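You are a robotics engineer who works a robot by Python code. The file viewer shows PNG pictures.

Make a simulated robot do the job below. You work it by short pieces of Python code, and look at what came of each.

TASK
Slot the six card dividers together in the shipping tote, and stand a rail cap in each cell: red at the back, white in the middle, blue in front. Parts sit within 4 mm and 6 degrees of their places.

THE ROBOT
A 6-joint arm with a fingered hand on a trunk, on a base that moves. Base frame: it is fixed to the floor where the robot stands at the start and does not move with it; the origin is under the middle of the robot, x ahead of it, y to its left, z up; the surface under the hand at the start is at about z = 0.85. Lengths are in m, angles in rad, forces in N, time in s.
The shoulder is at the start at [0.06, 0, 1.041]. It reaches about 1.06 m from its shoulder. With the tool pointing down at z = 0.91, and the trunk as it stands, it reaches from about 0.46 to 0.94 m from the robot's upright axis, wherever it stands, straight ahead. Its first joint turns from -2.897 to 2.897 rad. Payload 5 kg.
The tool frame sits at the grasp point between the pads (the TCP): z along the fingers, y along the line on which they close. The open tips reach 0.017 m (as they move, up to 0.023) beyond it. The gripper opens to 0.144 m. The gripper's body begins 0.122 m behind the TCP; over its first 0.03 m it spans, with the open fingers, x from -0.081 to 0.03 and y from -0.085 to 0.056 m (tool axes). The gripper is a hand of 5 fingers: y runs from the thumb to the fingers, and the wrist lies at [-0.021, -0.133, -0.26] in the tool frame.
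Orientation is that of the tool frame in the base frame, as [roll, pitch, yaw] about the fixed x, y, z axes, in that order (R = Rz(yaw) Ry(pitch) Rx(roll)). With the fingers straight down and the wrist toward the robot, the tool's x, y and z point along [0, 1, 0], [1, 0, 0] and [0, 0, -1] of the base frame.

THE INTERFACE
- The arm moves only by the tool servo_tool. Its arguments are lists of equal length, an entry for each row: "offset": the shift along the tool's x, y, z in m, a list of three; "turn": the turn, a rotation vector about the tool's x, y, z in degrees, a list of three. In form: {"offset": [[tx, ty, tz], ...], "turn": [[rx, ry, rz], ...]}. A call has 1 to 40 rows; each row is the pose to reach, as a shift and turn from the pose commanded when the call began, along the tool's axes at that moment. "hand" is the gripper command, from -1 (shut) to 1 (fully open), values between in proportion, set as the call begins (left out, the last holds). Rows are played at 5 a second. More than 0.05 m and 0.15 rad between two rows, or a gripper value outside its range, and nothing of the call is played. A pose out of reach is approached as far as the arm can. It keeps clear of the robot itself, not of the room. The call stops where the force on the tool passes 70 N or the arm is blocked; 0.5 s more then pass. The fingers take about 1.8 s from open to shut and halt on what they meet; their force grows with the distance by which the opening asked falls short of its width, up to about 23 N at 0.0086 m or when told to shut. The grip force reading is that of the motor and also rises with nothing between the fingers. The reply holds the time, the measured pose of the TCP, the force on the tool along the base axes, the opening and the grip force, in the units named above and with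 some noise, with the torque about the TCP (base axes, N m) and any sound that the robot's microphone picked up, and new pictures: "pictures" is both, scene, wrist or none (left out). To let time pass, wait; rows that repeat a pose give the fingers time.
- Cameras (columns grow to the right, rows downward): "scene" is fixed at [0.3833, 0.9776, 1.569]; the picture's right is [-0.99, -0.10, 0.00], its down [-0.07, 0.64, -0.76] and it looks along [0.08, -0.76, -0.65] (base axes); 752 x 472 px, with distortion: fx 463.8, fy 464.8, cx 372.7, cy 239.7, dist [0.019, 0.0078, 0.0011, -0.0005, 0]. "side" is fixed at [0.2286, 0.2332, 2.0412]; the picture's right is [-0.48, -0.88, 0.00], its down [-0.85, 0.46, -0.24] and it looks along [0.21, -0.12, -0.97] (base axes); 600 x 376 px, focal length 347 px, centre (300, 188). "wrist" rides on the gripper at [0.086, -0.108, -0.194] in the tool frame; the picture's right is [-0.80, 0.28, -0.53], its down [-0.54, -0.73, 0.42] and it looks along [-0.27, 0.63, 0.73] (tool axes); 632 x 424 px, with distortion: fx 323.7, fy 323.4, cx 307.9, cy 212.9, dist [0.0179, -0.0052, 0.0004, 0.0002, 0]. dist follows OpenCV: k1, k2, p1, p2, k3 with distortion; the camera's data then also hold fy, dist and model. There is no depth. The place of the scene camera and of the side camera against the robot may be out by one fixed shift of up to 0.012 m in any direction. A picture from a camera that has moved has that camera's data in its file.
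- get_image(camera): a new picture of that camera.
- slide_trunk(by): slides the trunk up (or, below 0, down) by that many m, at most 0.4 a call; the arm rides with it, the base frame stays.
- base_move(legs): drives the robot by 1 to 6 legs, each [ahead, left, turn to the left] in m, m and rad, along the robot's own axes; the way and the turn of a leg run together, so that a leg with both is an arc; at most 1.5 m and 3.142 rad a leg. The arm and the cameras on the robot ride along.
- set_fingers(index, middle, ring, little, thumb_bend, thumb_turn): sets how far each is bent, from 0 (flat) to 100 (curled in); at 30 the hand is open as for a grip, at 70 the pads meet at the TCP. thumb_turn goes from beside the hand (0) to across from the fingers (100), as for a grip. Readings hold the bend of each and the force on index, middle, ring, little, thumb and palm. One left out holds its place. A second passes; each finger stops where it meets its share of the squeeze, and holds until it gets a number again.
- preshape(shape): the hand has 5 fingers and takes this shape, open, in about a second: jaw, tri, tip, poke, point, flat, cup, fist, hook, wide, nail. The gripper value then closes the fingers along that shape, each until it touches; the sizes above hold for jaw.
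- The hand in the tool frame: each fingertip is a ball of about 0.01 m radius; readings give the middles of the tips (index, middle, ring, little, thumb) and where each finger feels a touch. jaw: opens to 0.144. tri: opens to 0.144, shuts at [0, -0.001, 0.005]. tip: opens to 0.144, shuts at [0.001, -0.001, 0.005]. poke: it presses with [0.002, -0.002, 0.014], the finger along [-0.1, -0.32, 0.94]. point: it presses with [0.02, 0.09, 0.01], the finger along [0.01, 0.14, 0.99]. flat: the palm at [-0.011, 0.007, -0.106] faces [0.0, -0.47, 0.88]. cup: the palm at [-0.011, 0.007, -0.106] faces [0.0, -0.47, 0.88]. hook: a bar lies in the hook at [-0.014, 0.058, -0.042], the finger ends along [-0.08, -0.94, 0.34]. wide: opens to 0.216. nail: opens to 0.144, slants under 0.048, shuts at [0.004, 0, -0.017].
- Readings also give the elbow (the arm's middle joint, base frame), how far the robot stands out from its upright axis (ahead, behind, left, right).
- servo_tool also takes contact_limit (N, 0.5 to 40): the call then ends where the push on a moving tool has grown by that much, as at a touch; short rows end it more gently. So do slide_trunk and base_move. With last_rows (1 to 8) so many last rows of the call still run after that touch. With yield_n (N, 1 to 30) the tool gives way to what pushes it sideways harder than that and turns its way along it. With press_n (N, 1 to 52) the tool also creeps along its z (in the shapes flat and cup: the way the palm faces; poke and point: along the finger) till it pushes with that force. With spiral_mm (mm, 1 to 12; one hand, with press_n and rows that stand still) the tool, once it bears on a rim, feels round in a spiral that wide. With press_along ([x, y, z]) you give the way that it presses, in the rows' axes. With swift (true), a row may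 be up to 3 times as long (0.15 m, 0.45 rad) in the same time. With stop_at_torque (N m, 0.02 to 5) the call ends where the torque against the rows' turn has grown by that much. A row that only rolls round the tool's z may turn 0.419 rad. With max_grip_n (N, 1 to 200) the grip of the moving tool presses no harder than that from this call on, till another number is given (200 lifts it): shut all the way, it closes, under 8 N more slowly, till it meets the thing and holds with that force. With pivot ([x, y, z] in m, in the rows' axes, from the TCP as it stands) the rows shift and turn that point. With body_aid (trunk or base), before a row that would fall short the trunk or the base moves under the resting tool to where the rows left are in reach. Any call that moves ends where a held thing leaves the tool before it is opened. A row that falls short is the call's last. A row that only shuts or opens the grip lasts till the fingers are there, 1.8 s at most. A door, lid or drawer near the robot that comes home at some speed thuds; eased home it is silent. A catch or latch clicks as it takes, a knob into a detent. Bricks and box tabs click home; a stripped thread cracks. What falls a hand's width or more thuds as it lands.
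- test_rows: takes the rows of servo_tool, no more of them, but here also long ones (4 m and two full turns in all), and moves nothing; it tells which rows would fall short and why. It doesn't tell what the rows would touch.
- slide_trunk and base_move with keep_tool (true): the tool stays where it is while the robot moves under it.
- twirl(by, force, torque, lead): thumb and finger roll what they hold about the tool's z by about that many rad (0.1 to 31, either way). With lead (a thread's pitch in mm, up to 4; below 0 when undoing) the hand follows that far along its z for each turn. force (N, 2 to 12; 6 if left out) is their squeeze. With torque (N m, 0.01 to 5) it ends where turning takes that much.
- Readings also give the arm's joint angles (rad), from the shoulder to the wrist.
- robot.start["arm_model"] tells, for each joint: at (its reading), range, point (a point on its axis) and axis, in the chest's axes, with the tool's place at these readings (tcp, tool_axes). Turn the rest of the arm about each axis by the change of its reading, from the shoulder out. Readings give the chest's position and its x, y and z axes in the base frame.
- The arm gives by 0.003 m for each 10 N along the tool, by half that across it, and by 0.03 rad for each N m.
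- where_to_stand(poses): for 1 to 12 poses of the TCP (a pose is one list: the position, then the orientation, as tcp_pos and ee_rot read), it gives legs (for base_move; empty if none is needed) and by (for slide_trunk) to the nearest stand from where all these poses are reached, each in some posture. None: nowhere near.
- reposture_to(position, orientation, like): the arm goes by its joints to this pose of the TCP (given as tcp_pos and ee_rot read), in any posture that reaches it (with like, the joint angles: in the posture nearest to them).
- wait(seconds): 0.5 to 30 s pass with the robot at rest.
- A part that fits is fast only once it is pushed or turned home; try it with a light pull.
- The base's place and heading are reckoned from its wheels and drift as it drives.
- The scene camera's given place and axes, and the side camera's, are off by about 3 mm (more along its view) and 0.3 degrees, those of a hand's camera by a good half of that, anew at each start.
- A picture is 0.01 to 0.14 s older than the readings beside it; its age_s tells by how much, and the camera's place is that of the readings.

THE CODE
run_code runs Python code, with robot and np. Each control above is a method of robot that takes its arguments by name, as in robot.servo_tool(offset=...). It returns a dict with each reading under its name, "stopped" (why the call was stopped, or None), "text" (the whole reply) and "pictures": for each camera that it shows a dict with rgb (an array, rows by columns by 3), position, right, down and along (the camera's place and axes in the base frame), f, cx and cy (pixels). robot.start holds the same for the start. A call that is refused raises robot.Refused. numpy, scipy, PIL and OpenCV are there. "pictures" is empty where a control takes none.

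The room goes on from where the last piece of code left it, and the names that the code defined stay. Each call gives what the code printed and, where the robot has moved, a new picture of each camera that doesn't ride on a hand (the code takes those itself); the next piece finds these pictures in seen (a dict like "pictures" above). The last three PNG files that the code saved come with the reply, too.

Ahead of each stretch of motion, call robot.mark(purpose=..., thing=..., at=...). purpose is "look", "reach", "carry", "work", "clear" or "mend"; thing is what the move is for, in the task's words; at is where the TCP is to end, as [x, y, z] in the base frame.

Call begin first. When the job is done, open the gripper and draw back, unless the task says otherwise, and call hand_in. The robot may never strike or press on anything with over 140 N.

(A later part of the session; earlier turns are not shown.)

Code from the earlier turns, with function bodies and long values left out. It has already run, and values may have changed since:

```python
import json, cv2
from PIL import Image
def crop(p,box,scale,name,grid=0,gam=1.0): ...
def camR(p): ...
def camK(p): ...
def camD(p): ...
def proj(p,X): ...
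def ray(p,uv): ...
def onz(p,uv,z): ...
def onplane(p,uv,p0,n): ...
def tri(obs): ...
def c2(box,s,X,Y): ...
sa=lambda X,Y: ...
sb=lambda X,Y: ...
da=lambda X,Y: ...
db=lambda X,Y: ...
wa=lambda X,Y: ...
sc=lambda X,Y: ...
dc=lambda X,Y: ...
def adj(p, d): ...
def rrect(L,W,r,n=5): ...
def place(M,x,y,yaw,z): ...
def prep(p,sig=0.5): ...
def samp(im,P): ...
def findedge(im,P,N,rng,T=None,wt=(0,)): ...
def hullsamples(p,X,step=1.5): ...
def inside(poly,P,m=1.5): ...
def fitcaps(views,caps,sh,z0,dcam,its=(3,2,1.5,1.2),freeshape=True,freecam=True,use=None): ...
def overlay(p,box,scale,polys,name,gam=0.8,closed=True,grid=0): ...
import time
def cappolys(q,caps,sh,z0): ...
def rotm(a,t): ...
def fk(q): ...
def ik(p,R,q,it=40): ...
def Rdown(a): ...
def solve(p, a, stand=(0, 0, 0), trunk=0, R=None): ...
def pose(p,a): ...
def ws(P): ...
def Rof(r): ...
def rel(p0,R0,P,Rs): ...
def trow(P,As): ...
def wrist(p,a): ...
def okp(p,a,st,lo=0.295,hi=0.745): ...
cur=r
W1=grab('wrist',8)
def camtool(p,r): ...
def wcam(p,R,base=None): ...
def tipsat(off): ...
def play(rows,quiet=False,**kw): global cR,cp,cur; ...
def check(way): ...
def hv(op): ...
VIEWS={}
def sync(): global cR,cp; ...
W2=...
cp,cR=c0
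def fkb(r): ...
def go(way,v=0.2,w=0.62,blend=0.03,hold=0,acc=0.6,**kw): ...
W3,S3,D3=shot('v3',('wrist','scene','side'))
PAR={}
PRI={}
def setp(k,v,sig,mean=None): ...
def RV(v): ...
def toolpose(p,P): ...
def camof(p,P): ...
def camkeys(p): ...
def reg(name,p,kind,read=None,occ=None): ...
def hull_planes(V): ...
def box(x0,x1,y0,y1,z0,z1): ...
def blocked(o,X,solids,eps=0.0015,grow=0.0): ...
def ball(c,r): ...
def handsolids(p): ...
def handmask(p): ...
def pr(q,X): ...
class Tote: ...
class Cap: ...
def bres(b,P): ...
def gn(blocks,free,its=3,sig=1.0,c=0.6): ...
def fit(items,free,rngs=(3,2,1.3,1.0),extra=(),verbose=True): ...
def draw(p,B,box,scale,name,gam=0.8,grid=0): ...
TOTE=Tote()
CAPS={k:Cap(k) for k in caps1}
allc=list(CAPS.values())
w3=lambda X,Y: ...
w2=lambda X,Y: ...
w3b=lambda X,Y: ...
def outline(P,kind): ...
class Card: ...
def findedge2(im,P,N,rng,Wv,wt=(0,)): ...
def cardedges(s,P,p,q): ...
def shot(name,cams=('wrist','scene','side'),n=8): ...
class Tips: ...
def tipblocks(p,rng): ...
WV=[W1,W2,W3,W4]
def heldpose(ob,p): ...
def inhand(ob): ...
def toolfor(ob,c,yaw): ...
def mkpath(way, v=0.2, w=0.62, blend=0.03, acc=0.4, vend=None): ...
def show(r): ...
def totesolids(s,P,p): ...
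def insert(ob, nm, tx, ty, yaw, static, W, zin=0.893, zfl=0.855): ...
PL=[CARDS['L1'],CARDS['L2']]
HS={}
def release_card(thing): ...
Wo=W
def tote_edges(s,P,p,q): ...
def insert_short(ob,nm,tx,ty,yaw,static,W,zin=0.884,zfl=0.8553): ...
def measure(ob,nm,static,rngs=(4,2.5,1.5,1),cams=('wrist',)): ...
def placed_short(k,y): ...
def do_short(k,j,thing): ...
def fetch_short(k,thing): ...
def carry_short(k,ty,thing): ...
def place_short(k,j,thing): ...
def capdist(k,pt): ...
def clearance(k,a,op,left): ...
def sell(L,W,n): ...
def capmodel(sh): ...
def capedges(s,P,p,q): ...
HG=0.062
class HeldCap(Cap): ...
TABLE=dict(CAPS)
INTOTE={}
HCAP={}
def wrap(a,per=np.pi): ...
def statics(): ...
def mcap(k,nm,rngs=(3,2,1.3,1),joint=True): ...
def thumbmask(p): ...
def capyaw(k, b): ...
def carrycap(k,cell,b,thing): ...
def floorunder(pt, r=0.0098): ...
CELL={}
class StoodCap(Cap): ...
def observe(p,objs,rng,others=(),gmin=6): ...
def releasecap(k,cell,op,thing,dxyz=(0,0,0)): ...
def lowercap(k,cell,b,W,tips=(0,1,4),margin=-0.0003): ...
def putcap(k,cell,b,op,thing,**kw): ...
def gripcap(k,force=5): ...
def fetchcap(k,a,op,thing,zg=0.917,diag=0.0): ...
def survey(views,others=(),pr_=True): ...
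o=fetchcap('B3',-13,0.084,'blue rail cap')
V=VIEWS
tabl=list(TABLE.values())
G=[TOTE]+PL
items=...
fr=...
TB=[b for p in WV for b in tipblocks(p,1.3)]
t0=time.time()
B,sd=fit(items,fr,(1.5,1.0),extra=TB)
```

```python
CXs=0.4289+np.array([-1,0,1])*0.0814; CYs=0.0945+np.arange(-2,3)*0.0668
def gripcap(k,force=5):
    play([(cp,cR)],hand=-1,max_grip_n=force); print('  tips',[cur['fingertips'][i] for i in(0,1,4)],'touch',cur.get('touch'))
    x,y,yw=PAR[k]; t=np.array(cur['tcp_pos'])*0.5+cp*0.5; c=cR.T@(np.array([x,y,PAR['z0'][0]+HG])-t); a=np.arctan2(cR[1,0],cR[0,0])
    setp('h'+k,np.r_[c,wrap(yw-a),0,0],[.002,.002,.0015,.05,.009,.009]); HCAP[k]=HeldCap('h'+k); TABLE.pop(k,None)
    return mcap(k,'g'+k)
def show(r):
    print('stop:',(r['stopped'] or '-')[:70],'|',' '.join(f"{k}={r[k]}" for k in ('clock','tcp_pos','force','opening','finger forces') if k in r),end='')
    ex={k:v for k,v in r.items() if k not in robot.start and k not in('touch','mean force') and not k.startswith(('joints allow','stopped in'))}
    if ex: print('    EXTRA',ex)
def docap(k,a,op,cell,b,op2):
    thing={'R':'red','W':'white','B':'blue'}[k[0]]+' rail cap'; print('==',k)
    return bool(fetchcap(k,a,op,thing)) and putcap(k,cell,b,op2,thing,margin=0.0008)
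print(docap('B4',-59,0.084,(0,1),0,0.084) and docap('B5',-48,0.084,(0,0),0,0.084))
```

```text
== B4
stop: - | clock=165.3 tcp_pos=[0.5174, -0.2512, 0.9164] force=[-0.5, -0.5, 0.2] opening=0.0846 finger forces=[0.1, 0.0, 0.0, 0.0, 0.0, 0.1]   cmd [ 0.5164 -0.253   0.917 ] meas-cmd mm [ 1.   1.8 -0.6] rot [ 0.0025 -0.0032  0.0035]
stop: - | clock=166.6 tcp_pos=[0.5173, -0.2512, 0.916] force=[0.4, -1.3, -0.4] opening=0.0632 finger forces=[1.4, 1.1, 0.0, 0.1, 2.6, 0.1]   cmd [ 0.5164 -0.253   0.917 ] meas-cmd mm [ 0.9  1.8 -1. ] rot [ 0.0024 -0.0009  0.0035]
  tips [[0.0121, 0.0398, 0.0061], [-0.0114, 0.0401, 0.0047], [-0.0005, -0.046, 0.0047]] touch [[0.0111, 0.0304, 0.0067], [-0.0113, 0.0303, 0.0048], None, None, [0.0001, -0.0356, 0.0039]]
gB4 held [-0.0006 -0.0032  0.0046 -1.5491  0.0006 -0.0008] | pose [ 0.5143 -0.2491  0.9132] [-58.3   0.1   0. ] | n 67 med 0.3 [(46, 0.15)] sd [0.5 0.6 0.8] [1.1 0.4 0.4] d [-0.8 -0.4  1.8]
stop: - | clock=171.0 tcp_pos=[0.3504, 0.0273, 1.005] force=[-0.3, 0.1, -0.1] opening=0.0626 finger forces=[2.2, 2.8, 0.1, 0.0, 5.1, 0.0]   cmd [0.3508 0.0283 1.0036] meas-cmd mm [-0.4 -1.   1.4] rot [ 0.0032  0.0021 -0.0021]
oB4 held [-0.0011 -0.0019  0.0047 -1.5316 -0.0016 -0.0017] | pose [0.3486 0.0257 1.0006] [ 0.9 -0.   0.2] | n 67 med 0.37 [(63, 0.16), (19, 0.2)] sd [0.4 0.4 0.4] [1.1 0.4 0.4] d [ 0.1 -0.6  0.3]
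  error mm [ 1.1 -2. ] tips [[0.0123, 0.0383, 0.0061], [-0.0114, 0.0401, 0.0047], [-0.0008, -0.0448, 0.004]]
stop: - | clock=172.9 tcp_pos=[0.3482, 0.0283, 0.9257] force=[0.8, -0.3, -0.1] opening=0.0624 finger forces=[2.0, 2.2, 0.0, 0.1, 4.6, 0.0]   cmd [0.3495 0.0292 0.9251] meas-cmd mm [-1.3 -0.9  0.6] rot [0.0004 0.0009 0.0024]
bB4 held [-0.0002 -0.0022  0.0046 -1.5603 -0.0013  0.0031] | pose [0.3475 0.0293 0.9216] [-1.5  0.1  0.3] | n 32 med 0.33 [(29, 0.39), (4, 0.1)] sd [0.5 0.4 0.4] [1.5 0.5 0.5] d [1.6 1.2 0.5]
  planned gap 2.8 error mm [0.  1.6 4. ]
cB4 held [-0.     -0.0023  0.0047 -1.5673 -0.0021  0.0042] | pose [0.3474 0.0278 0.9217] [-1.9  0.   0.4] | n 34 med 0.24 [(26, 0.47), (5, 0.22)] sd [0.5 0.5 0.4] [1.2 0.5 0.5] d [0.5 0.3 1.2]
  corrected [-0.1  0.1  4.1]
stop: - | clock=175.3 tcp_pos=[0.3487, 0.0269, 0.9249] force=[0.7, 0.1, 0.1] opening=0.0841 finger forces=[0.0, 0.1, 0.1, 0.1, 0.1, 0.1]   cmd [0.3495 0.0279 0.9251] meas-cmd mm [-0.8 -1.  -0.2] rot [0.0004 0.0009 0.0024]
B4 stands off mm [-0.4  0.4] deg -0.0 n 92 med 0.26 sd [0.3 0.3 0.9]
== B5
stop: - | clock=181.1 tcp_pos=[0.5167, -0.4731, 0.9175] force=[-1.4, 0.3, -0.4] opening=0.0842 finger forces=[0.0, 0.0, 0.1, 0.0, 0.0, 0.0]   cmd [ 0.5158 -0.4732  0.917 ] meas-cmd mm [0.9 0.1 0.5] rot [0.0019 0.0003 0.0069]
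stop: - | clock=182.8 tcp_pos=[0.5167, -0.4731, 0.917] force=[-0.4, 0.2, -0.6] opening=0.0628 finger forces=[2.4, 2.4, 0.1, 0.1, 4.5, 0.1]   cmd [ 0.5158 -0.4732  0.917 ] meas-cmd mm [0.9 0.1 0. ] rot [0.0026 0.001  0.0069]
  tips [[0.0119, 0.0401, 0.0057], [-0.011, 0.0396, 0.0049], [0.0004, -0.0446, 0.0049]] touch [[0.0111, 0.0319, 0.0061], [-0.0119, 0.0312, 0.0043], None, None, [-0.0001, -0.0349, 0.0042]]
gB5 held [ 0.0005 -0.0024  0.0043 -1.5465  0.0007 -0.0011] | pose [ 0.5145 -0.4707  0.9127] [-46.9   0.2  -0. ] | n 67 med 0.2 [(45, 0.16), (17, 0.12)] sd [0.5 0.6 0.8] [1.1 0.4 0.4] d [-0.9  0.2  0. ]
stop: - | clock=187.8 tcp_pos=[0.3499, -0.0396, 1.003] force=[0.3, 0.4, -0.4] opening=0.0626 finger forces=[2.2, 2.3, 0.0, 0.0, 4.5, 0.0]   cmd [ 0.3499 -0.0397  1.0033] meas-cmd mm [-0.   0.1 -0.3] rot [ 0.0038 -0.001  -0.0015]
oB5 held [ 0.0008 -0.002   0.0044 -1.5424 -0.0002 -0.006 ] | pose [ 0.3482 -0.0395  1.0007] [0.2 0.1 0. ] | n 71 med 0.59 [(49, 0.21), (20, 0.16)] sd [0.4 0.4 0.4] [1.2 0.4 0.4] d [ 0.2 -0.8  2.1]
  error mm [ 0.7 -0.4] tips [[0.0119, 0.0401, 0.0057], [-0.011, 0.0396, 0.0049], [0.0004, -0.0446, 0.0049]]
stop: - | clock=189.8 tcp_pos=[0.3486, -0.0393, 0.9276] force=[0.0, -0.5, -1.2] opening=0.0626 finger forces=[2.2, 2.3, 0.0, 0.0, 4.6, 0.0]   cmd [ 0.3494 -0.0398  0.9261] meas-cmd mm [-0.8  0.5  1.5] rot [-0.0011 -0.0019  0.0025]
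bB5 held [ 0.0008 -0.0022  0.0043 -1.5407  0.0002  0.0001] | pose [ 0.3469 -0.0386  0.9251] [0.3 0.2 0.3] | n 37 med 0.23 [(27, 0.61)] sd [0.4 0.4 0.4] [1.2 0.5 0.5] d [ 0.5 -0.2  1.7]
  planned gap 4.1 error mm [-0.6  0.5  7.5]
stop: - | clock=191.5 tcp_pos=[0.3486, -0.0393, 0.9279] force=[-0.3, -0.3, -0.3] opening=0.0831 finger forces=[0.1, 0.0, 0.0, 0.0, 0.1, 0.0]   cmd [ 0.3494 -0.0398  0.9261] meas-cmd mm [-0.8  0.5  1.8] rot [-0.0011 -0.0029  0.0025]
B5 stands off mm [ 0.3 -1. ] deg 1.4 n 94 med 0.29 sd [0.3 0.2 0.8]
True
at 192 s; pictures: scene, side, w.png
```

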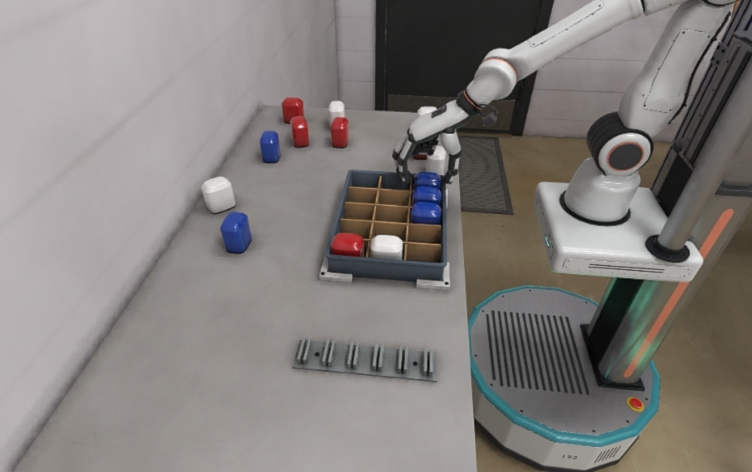

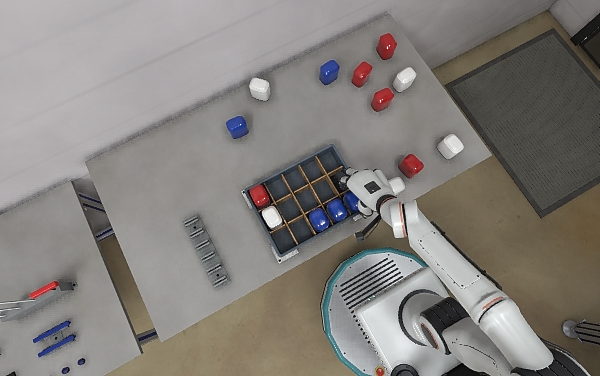

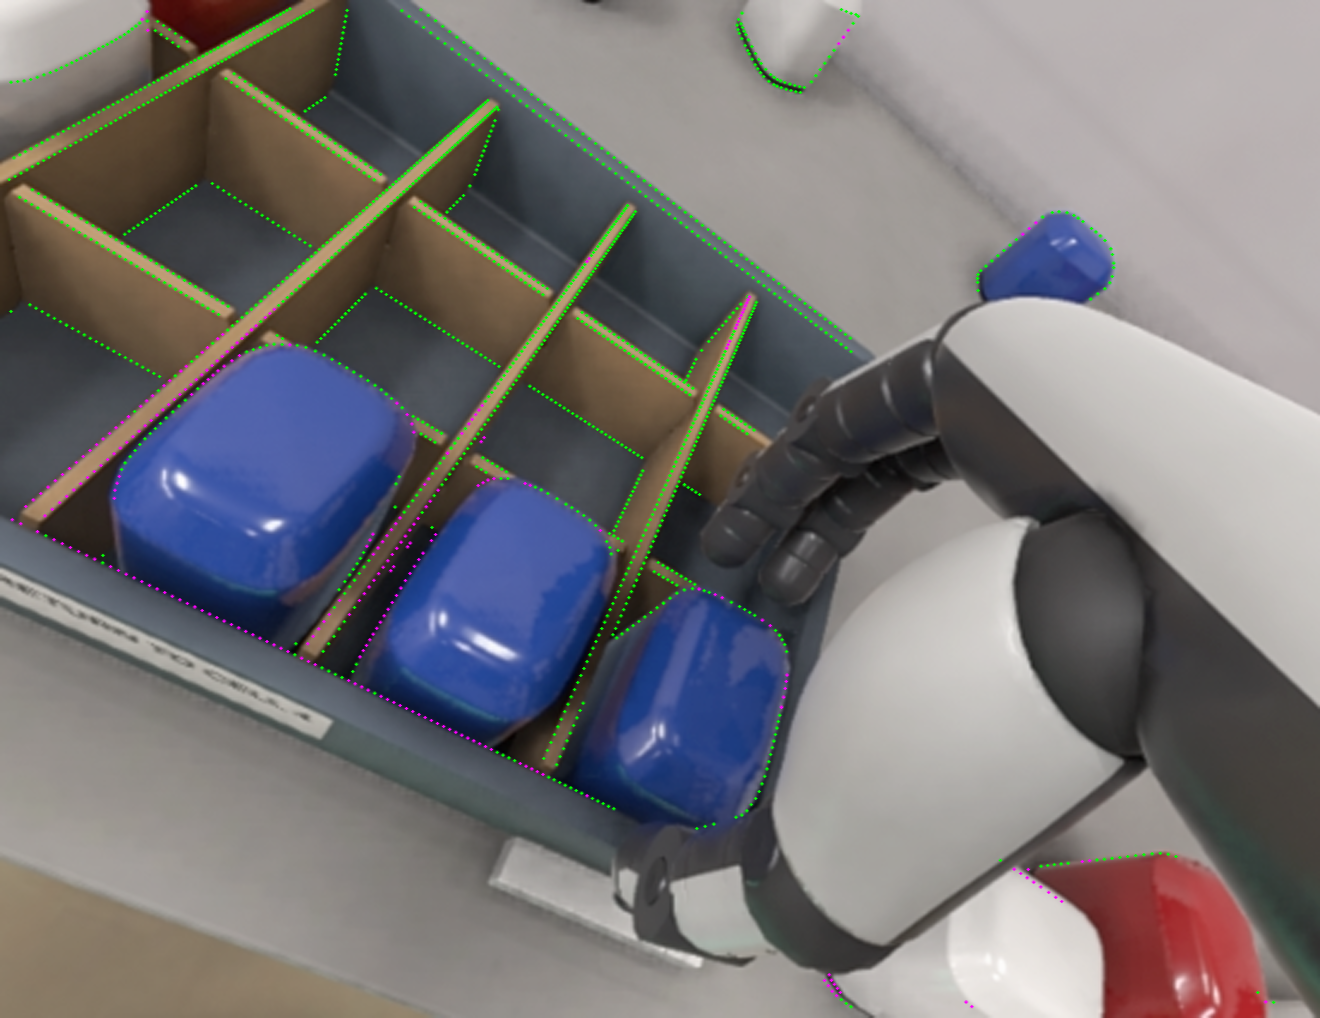

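```python
print(docap('R5',10,0.084,(2,0),0,0.076) and docap('R4',0,0.068,(2,2),-90,0.068))
```

```text
== R5
stop: - | clock=195.0 tcp_pos=[0.3603, -0.2777, 0.9156] force=[1.5, -0.1, 0.9] opening=0.0831 finger forces=[0.0, 0.0, 0.0, 0.0, 0.1, 0.1]   cmd [ 0.3595 -0.2772  0.917 ] meas-cmd mm [ 0.8 -0.5 -1.4] rot [0.0004 0.0037 0.003 ]
stop: - | clock=196.3 tcp_pos=[0.3605, -0.2778, 0.9155] force=[0.2, 0.8, -0.5] opening=0.0642 finger forces=[1.8, 2.0, 0.0, 0.0, 3.8, 0.0]   cmd [ 0.3595 -0.2772  0.917 ] meas-cmd mm [ 1.  -0.6 -1.5] rot [0.0004 0.0037 0.003 ]
  tips [[0.0126, 0.0417, 0.0048], [-0.0114, 0.0415, 0.0047], [0.0002, -0.0441, 0.0044]] touch [[0.0108, 0.0323, 0.0056], [-0.0115, 0.0324, 0.0056], None, None, [-0.0003, -0.0338, 0.0037]]
gR5 held [ 0.0008 -0.0013  0.0038 -1.5556 -0.0008 -0.0018] | pose [ 0.3591 -0.2767  0.9132] [11.   0.1  0.1] | n 70 med 0.33 [(38, 0.18), (33, 0.26)] sd [0.5 0.5 0.6] [1.1 0.4 0.4] d [0.  0.5 1.5]
stop: - | clock=200.4 tcp_pos=[0.5126, -0.0416, 1.0019] force=[0.4, -0.5, -0.4] opening=0.0621 finger forces=[2.3, 2.2, 0.0, 0.0, 4.5, 0.0]   cmd [ 0.5116 -0.0399  1.0028] meas-cmd mm [ 1.  -1.7 -0.9] rot [0.0032 0.0038 0.0044]
oR5 held [-0.0003 -0.0011  0.0042 -1.5431 -0.0052 -0.0003] | pose [ 0.511  -0.0421  1.0002] [1.1 0.1 0.4] | n 66 med 0.48 [(43, 0.35), (13, 0.34)] sd [0.4 0.4 0.4] [1.2 0.5 0.4] d [-0.5 -0.3  2.5]
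  error mm [ 0.7 -3. ] tips [[0.0131, 0.0404, 0.0063], [-0.0117, 0.0418, 0.0057], [0.0002, -0.0441, 0.0044]]
stop: - | clock=202.2 tcp_pos=[0.5129, -0.0373, 0.9284] force=[-0.3, -0.1, -0.2] opening=0.0613 finger forces=[2.2, 2.7, 0.0, 0.0, 4.8, 0.0]   cmd [ 0.5113 -0.0383  0.9277] meas-cmd mm [1.6 1.  0.7] rot [ 0.0038 -0.0008 -0.0001]
bR5 held [ 0.0008 -0.0017  0.0041 -1.5695 -0.0002  0.0004] | pose [ 0.5099 -0.0382  0.9258] [-1.4  0.5  0.4] | n 32 med 0.21 [(26, 0.34), (5, 0.37)] sd [0.5 0.4 0.4] [1.5 0.5 0.4] d [-1.2 -1.7  1.5]
  planned gap 5.9 error mm [-0.4  0.9  8.2]
stop: - | clock=203.7 tcp_pos=[0.5128, -0.0374, 0.9284] force=[0.7, 0.0, -0.3] opening=0.0752 finger forces=[0.0, 0.0, 0.0, 0.0, 0.1, 0.0]   cmd [ 0.5113 -0.0383  0.9277] meas-cmd mm [1.5 0.9 0.7] rot [ 0.0038 -0.0008 -0.0001]
R5 stands off mm [-0.1 -1.9] deg 1.2 n 77 med 0.39 sd [0.3 0.3 1. ]
== R4
stop: - | clock=208.0 tcp_pos=[0.6204, -0.3281, 0.9181] force=[0.8, -0.5, 0.0] opening=0.0666 finger forces=[0.0, 0.1, 0.0, 0.1, 0.0, 0.0]   cmd [ 0.6227 -0.3269  0.917 ] meas-cmd mm [-2.3 -1.2  1.1] rot [ 0.002  -0.0005 -0.0023]
stop: - | clock=209.3 tcp_pos=[0.6201, -0.328, 0.9181] force=[-0.6, 0.3, 0.7] opening=0.0455 finger forces=[1.3, 0.7, 0.0, 0.1, 2.1, 0.0]   cmd [ 0.6227 -0.3269  0.917 ] meas-cmd mm [-2.6 -1.1  1.1] rot [ 0.002  -0.0005 -0.0023]
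  tips [[0.012, 0.0305, 0.0047], [-0.0118, 0.031, 0.0066], [0.0003, -0.0379, 0.0046]] touch [[0.0118, 0.0213, 0.004], [-0.0113, 0.0209, 0.0058], None, None, [0.0005, -0.0279, 0.0038]]
gR4 held [-0.     -0.0038  0.0057  0.0128 -0.0005 -0.0009] | pose [ 0.616  -0.3266  0.9125] [-87.7  -0.1  -0.1] | n 65 med 0.18 [(38, 0.21), (28, 0.26)] sd [0.4 0.5 0.8] [1.1 0.4 0.4] d [-0.3  1.5  0.1]
stop: - | clock=214.5 tcp_pos=[0.5109, 0.0904, 1.0042] force=[-1.2, 1.3, -1.0] opening=0.042 finger forces=[4.1, 1.2, 0.0, 0.0, 5.2, 0.0]   cmd [0.5103 0.0907 1.0047] meas-cmd mm [ 0.6 -0.3 -0.5] rot [-0.0003  0.0025  0.0018]
oR4 held [-0.0015 -0.0038  0.0055  0.0136  0.0027 -0.0025] | pose [0.5081 0.0943 0.9991] [-0.   0.4 -0.2] | n 61 med 0.32 [(50, 0.4)] sd [0.4 0.4 0.5] [1.3 0.4 0.4] d [-1.4  0.   0.3]
  error mm [-2.2 -0.2] tips [[0.0127, 0.0293, 0.0057], [-0.0119, 0.0304, 0.0059], [0.0003, -0.0374, 0.0037]]
stop: - | clock=216.6 tcp_pos=[0.5125, 0.0905, 0.9225] force=[0.4, 0.4, 0.0] opening=0.042 finger forces=[4.2, 1.0, 0.1, 0.0, 5.3, 0.0]   cmd [0.5119 0.0907 0.9231] meas-cmd mm [ 0.6 -0.2 -0.6] rot [-0.0041 -0.0013 -0.0004]
bR4 held [ 0.0002 -0.0039  0.0053  0.0322  0.0012  0.0009] | pose [0.5122 0.0935 0.9185] [ 1.1 -0.2  0. ] | n 27 med 0.16 [(16, 0.18)] sd [0.3 0.4 0.5] [1.4 0.5 0.5] d [-0.6 -0.9  1.3]
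  planned gap 0 error mm [ 1.9 -1.   0.9]
cR4 held [ 0.0005 -0.0038  0.0054  0.0292  0.0009  0.0004] | pose [0.5109 0.094  0.9184] [ 0.9 -0.3 -0. ] | n 29 med 0.1 [(18, 0.32)] sd [0.3 0.4 0.5] [1.3 0.5 0.5] d [-0.9 -0.9  1.3]
  corrected [ 0.6 -0.5  0.8]
stop: - | clock=219.4 tcp_pos=[0.5113, 0.091, 0.9223] force=[-0.1, 0.1, -0.8] opening=0.0679 finger forces=[0.0, 0.1, 0.0, 0.0, 0.0, 0.0]   cmd [0.5104 0.0915 0.9231] meas-cmd mm [ 0.9 -0.5 -0.8] rot [-0.0041 -0.0013 -0.0004]
R4 stands off mm [ 0.7 -0.7] deg 1.1 n 46 med 0.18 sd [0.3 0.3 1.2]
True
at 219 s; pictures: scene, side, w.png
```

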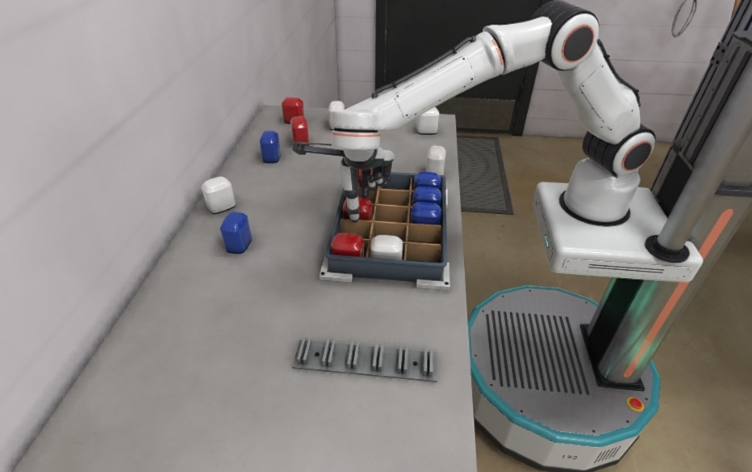

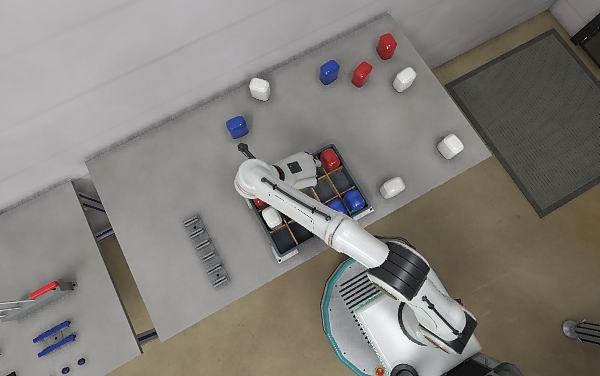

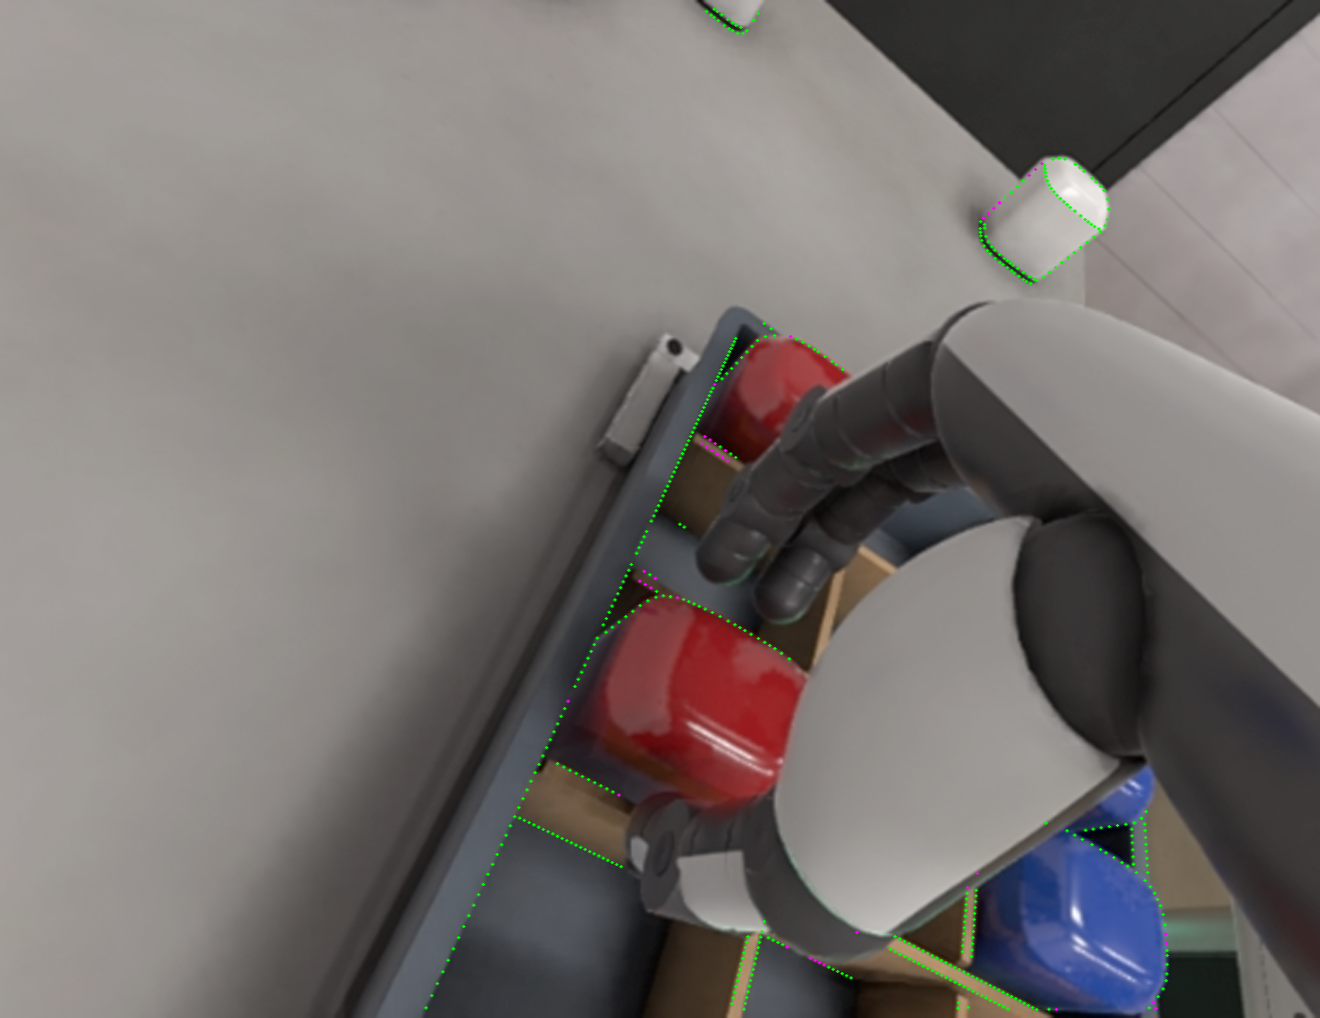

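```python
def putcap(k,cell,b,op,thing,**kw):
    o=carrycap(k,cell,b,thing)
    if o is None: return False
    W,S,D,B,c,e=o
    if np.abs(c[:2]-[CXs[cell[0]],CYs[cell[1]]]).max()>0.006 or np.abs(e).max()>7: draw(W,B,(0,0,550,424),2.4,'w.png'); print('CHECK'); return False
    (W,S,D,B,c,e),err=lowercap(k,cell,b,W,**kw)
    if cur['stopped'] or np.abs(err[:2]).max()>0.0035 or np.abs(e).max()>3.5 or err[2]>0.0095: draw(W,B,(0,0,550,424),2.4,'w.png'); print('CHECK'); return False
    if np.linalg.norm(err[:2])>0.0019:
        go([(cp-0.8*err*[1,1,0],cR)],v=0.01,acc=0.2,hold=1,quiet=True); o=mcap(k,'c'+k,rngs=(2,1.3,1)); print('  corrected',((o[4]-[CXs[cell[0]],CYs[cell[1]],PAR['zf'][0]+HG])*1000).round(1))
    W,S,D,B=releasecap(k,cell,op,thing); draw(W,B,(0,0,550,424),2.4,'w.png'); return True
print(docap('W5',-82,0.068,(1,2),-90,0.068) and docap('W4',-4,0.068,(1,0),-90,0.068))
```

```text
== W5
stop: - | clock=225.1 tcp_pos=[0.3529, -0.4402, 0.9149] force=[-0.2, -1.0, -0.7] opening=0.068 finger forces=[0.0, 0.0, 0.0, 0.0, 0.0, 0.0]   cmd [ 0.3518 -0.44    0.917 ] meas-cmd mm [ 1.1 -0.2 -2.1] rot [ 0.0021  0.0033 -0.0039]
stop: - | clock=226.8 tcp_pos=[0.3522, -0.4414, 0.9157] force=[0.7, -0.1, 0.2] opening=0.0463 finger forces=[2.6, 2.0, 0.1, 0.0, 4.7, 0.0]   cmd [ 0.3518 -0.44    0.917 ] meas-cmd mm [ 0.4 -1.4 -1.3] rot [ 0.0041  0.0036 -0.0039]
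  tips [[0.012, 0.0306, 0.0046], [-0.0119, 0.0313, 0.0048], [0.0002, -0.037, 0.0042]] touch [[0.0116, 0.0227, 0.005], [-0.0118, 0.0221, 0.0054], None, None, [0.0, -0.0273, 0.0048]]
gW5 held [ 0.0001 -0.0016  0.0043 -0.0058  0.0032 -0.0051] | pose [ 0.3521 -0.4398  0.9114] [ 8.   0.4 -0. ] | n 94 med 0.34 [(47, 0.36)] sd [0.3 0.6 0.9] [1.  0.3 0.4] d [0. 0. 0.]
stop: - | clock=232.3 tcp_pos=[0.4264, 0.094, 1.0035] force=[-0.5, -0.5, -0.9] opening=0.0456 finger forces=[2.7, 1.8, 0.0, 0.0, 4.5, 0.0]   cmd [0.4288 0.0929 1.0033] meas-cmd mm [-2.4  1.1  0.2] rot [-0.0035  0.0002  0.0042]
oW5 held [ 0.001  -0.0026  0.0029 -0.0221  0.0112 -0.0033] | pose [0.4273 0.0961 1.0009] [-0.7  0.4 -0.2] | n 95 med 0.69 [(45, 0.42)] sd [0.3 0.4 0.5] [1.  0.4 0.4] d [-0.  -0.5  0.3]
  error mm [-1.6  1.6] tips [[0.0122, 0.0308, 0.0057], [-0.012, 0.0296, 0.0059], [-0.0005, -0.0365, 0.0041]]
stop: - | clock=234.6 tcp_pos=[0.4277, 0.0923, 0.9229] force=[-0.2, 0.1, -0.7] opening=0.0455 finger forces=[2.5, 2.3, 0.0, 0.1, 4.9, 0.1]   cmd [0.4287 0.0917 0.9219] meas-cmd mm [-1.   0.6  1. ] rot [-0.0038  0.0032 -0.0031]
bW5 held [ 0.0007 -0.0026  0.0029 -0.0029  0.0043  0.0011] | pose [0.4292 0.094  0.92  ] [ 0.9 -0.4 -0.1] | n 64 med 0.15 [(24, 0.34)] sd [0.2 0.4 0.5] [0.9 0.4 0.5] d [ 0.9 -0.9  0. ]
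  planned gap 1.4 error mm [ 0.3 -0.5  2.4]
stop: - | clock=236.3 tcp_pos=[0.4287, 0.0918, 0.9223] force=[-0.3, -0.7, 0.2] opening=0.0674 finger forces=[0.0, 0.0, 0.0, 0.0, 0.0, 0.0]   cmd [0.4287 0.0917 0.9219] meas-cmd mm [0.  0.1 0.4] rot [-0.0037  0.0022 -0.0031]
W5 stands off mm [ 0.8 -0.7] deg 1.5 n 112 med 0.18 sd [0.2 0.1 0.7]
== W4
stop: - | clock=241.5 tcp_pos=[0.3245, -0.1782, 0.9168] force=[0.7, 0.3, 0.4] opening=0.0674 finger forces=[0.0, 0.0, 0.0, 0.1, 0.0, 0.0]   cmd [ 0.325  -0.1785  0.917 ] meas-cmd mm [-0.5  0.3 -0.2] rot [-0.0011 -0.0015 -0.0023]
stop: - | clock=243.2 tcp_pos=[0.3243, -0.1782, 0.917] force=[-0.2, 1.2, 1.3] opening=0.0426 finger forces=[4.1, 1.3, 0.0, 0.0, 5.7, 0.0]   cmd [ 0.325  -0.1785  0.917 ] meas-cmd mm [-0.7  0.3  0. ] rot [-0.0001 -0.0016 -0.0023]
  tips [[0.0124, 0.0288, 0.0052], [-0.0124, 0.0295, 0.0053], [0.0006, -0.0367, 0.0043]] touch [[0.0126, 0.0215, 0.0054], [-0.0121, 0.0222, 0.0065], None, None, [-0.0002, -0.0279, 0.0041]]
gW4 held [-0.0005 -0.0034  0.0051  0.0385  0.0037  0.0008] | pose [ 0.3214 -0.1796  0.9133] [87.8  0.2  0. ] | n 96 med 0.17 [(25, 0.23), (21, 0.33)] sd [0.2 0.5 0.7] [0.9 0.3 0.4] d [ 0.5 -1.2  1.4]
stop: - | clock=248.3 tcp_pos=[0.4287, -0.042, 1.004] force=[-0.2, 0.6, -0.3] opening=0.0426 finger forces=[3.8, 1.5, 0.0, 0.0, 5.3, 0.0]   cmd [ 0.4292 -0.0425  1.0041] meas-cmd mm [-0.5  0.5 -0.1] rot [0.0013 0.0007 0.0045]
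oW4 held [-0.0014 -0.003   0.0056  0.035   0.0031 -0.0055] | pose [ 0.4278 -0.0399  0.9983] [ 0.  -0.  -0.3] | n 72 med 0.38 [(37, 0.24)] sd [0.4 0.4 0.5] [1.1 0.4 0.4] d [ 0.3 -1.  -0.2]
  error mm [-1.1 -0.8] tips [[0.0124, 0.0288, 0.0052], [-0.0124, 0.0295, 0.0053], [0.0006, -0.0367, 0.0043]]
stop: - | clock=250.3 tcp_pos=[0.4299, -0.0422, 0.9276] force=[-1.2, 0.1, 0.9] opening=0.0427 finger forces=[7.1, 1.3, 0.1, 0.0, 5.8, 0.0]   cmd [ 0.4302 -0.042   0.9267] meas-cmd mm [-0.3 -0.2  0.9] rot [-0.0009  0.002   0.001 ]
bW4 held [-0.0004 -0.0033  0.0055  0.0409  0.0026 -0.0003] | pose [ 0.4299 -0.0399  0.9224] [ 0.3 -0.   0.3] | n 63 med 0.17 [(25, 0.26)] sd [0.2 0.4 0.5] [1.  0.4 0.5] d [ 0.2 -1.1  0.2]
  planned gap 3.6 error mm [ 1.  -0.8  4.8]
stop: - | clock=251.9 tcp_pos=[0.4311, -0.0423, 0.9271] force=[0.2, 0.4, -0.5] opening=0.0677 finger forces=[0.0, 0.1, 0.0, 0.0, 0.0, 0.0]   cmd [ 0.4302 -0.042   0.9267] meas-cmd mm [ 0.9 -0.3  0.4] rot [ 0.0012  0.0039 -0.001 ]
W4 stands off mm [2.3 0.4] deg 3.7 n 97 med 0.28 sd [0.2 0.2 0.8]
True
at 252 s; pictures: scene, side, w.png
```

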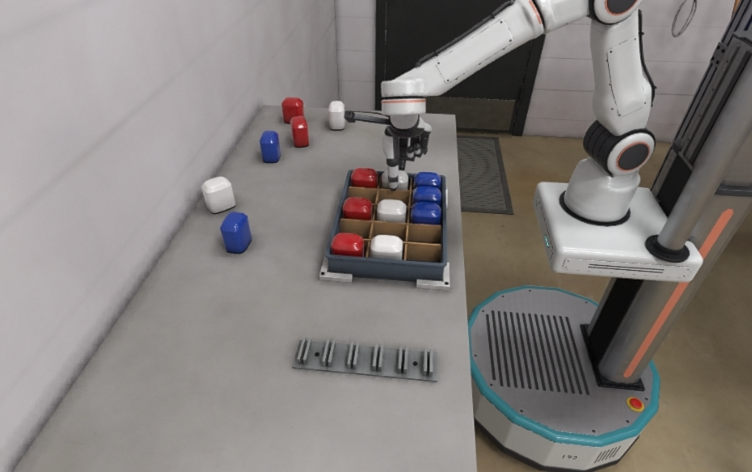

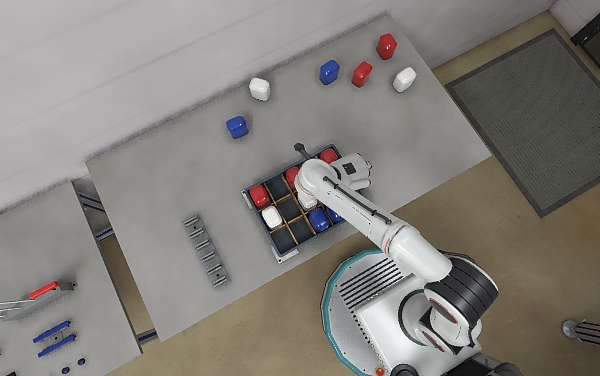

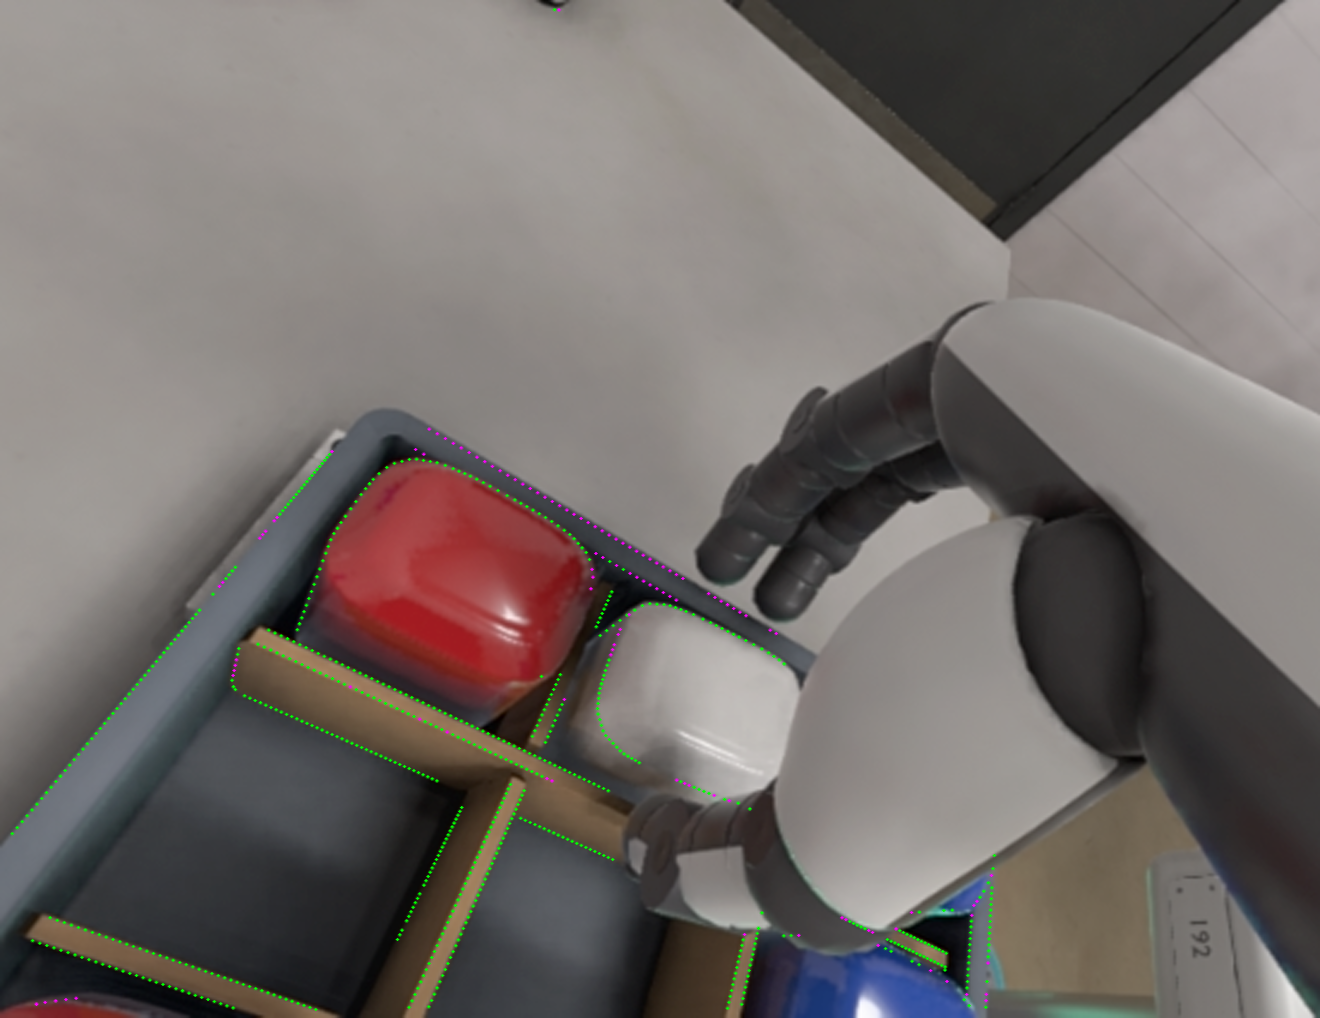

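```python
for k in INTOTE: PRI['p'+k]=(PAR['p'+k].copy(),np.array([.002,.002,.05]))
keep={k:v.copy() for k,v in PAR.items()}
B2=survey([V['rW4_wrist'],V['rW4_scene'],V['rW4_side']]); print(PAR['d_rW4_wrist'])
draw(V['rW4_wrist'],B2,(60,140,460,424),3.2,'w.png'); draw(V['rW4_scene'],B2,(310,155,465,295),7,'a.png',0.7)
# did the tote move? compare the picture before and after letting go
a=V['rW4_wrist']['rgb'].astype(np.float32); b=V['bW4_wrist']['rgb'].astype(np.float32)
Image.fromarray(np.clip(128+2*(a-b),0,255).astype(np.uint8)[140:,:460]).resize((1150,710)).save('b.png')
```

```text
tote [ 0.4288  0.0942 -0.0018] L1[0.4696 0.095 ] L2[0.3884 0.0951] S1[ 0.4286 -0.0053] S2[0.4286 0.0617] S3[0.4286 0.1288] S4[0.429  0.1951]
   R1 (2, 4) [2.  0.9] deg -1.6 sd [0.5 0.6 2. ]
   W2 (1, 4) [-0.  -2.1] deg 1.6 sd [0.5 0.6 2. ]
   B3 (0, 2) [0.6 0.3] deg 1.0 sd [0.6 1.  2.5]
   B4 (0, 1) [-0.1  0.1] deg 1.3 sd [0.6 0.4 1.4]
   B5 (0, 0) [0.5 1.2] deg 0.7 sd [0.5 0.6 2.1]
   R5 (2, 0) [-0.4 -0.7] deg 0.3 sd [0.2 0.3 0.7]
   R4 (2, 2) [-0.2 -1.2] deg 0.2 sd [0.4 0.5 1.9]
   W5 (1, 2) [-0.2 -1. ] deg 1.4 sd [0.5 1.  2.4]
   W4 (1, 0) [2.6 1.3] deg 4.1 sd [0.3 0.3 0.7]
[-0.0011 -0.0007 -0.0004  0.0003  0.     -0.0003]
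at 252 s; pictures: w.png, a.png, b.png
```

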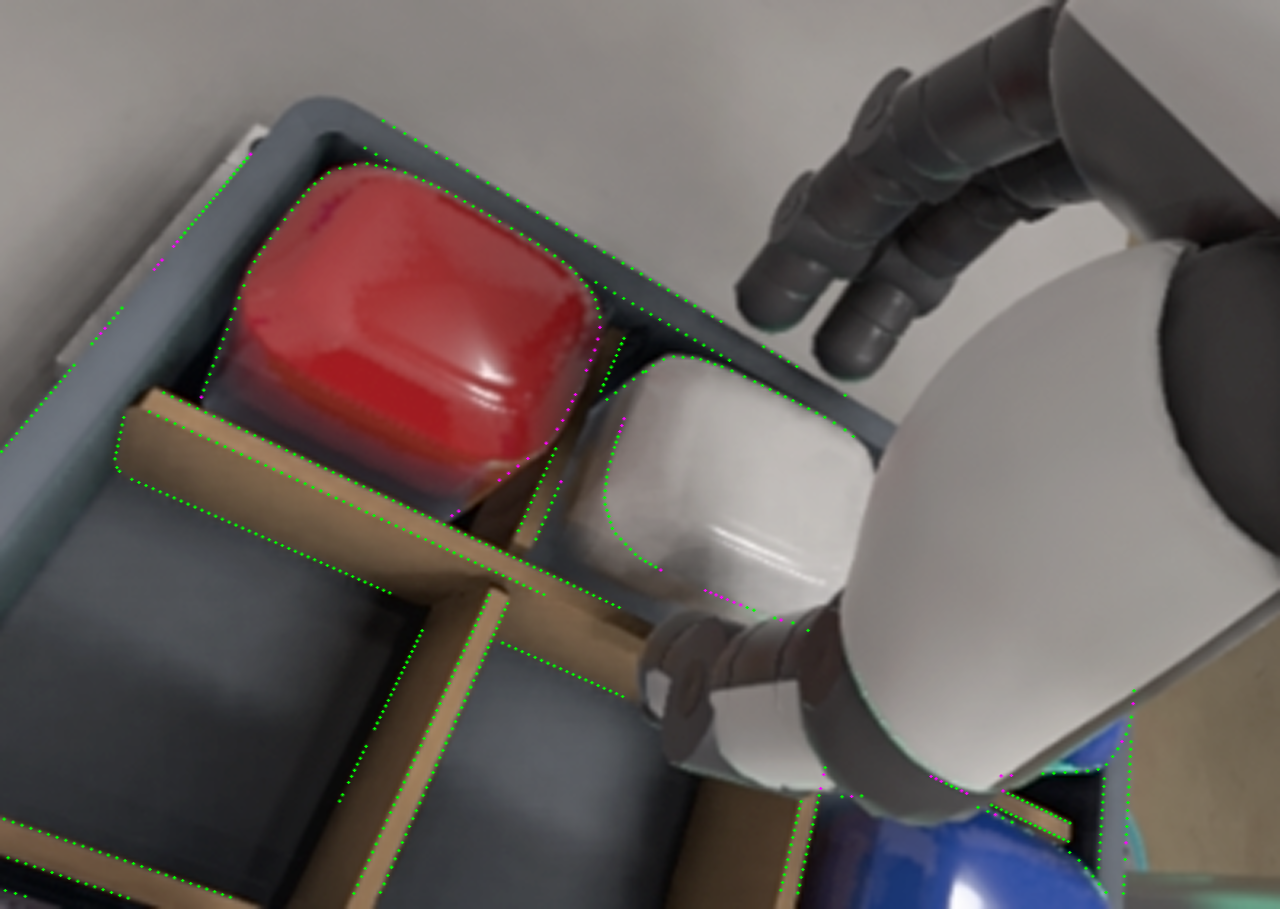

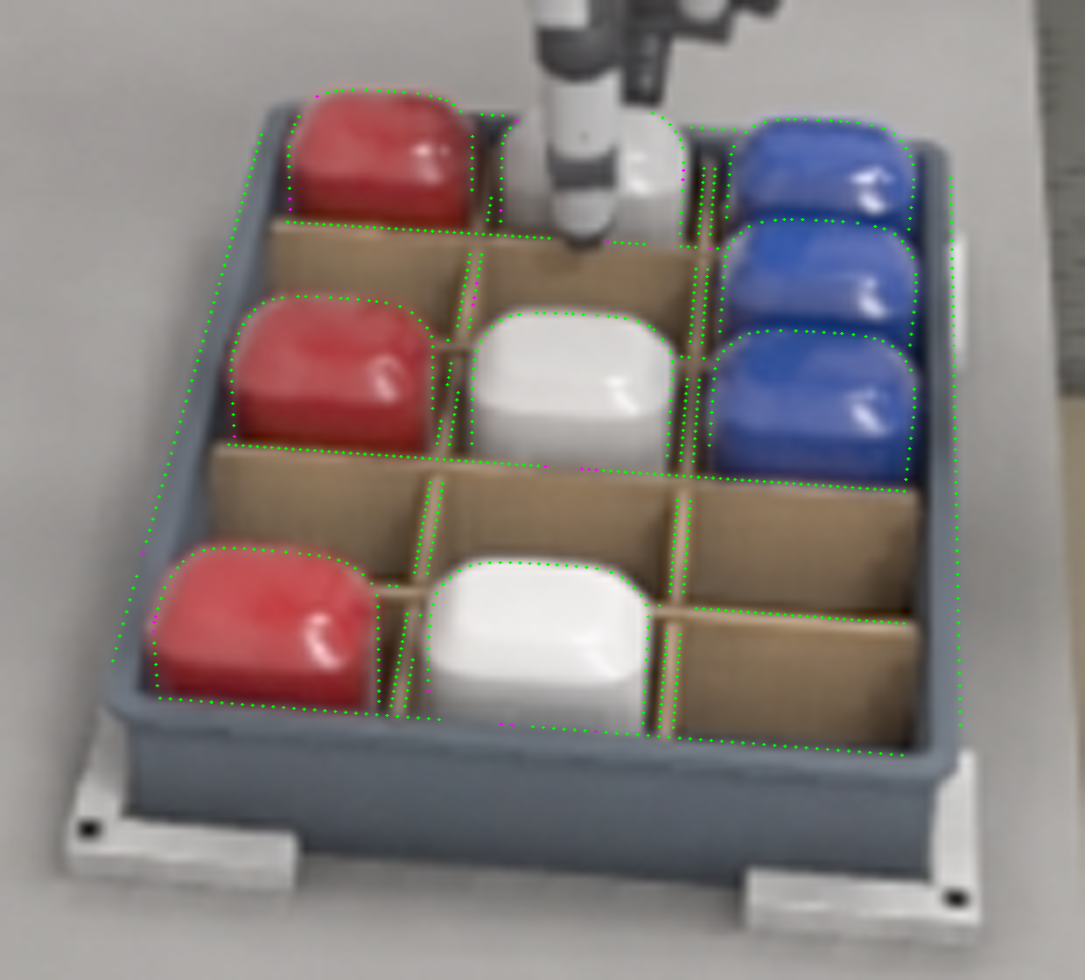

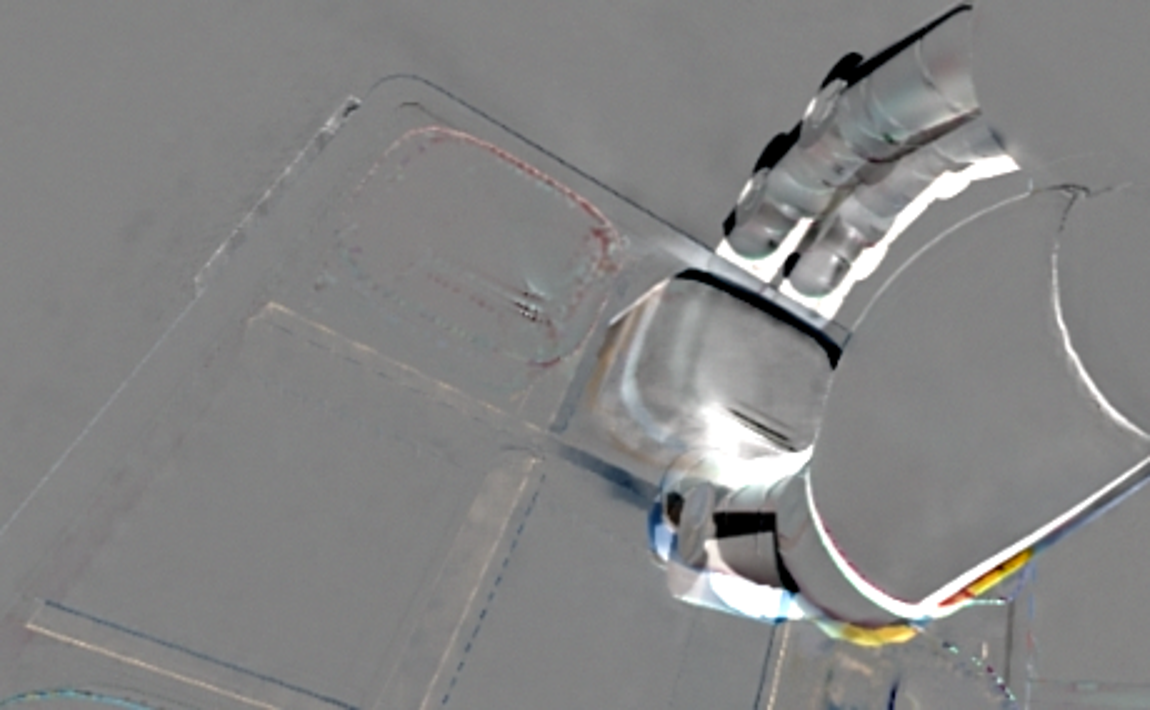

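```python
PAR['tote']=keep['tote'].copy()
k='W4'; robot.mark(purpose='mend',thing='white rail cap',at=[float(cp[0]-0.002),float(cp[1]),float(cp[2])])
play([(cp,cR)],hand=-1,max_grip_n=3); print('  tips',[cur['fingertips'][i] for i in(0,1,4)],'touch',cur.get('touch'))
def standing(k,nm):
    ob=INTOTE[k]; st=[s_ for s_ in statics() if s_ is not ob]; W,S,D=shot(nm); W['between']=ob.name; tx,ty=CXs[CELL[k][0]],CYs[CELL[k][1]]
    PRI[ob.key]=(PAR[ob.key].copy(),np.array([.004,.004,.08]))
    fit([(W,st,[ob])],['d_'+W['name']],(2.5,1.5),verbose=False)
    B,sd=fit([(W,[ob]+st),(S,[ob],st),(D,[ob],st)],[ob.key,'d_'+W['name']],(3,2,1.3,1),verbose=False); v=PAR[ob.key]
    print(k,'stands off mm',((v[:2]-[tx,ty])*1000).round(1),'deg',np.degrees(v[2]).round(1),'sd',(sd[ob.key]*[1000,1000,57.3]).round(1),'d',PAR['d_'+W['name']])
    return W,B,np.r_[v[:2]-[tx,ty],v[2]]
W,B,e=standing('W4','mW4a'); draw(W,B,(60,140,460,424),3.2,'w.png')
```

```text
stop: - | clock=253.4 tcp_pos=[0.4311, -0.0423, 0.9271] force=[0.8, -1.2, 0.4] opening=0.046 finger forces=[2.0, 1.0, 0.0, 0.0, 2.5, 0.0]   cmd [ 0.4302 -0.042   0.9267] meas-cmd mm [ 0.9 -0.3  0.4] rot [ 0.0012  0.0039 -0.001 ]
  tips [[0.0121, 0.0313, 0.0055], [-0.0113, 0.034, 0.005], [-0.0008, -0.0352, 0.0039]] touch [[0.0111, 0.0232, 0.007], [-0.0139, 0.0255, 0.0092], None, None, [0.0015, -0.0262, 0.0077]]
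W4 stands off mm [ 2.3 -2.3] deg 4.0 sd [0.2 0.2 0.9] d [-0.001  -0.0007 -0.0003  0.0009 -0.0001 -0.0001]
at 253 s; pictures: scene, side, w.png
```

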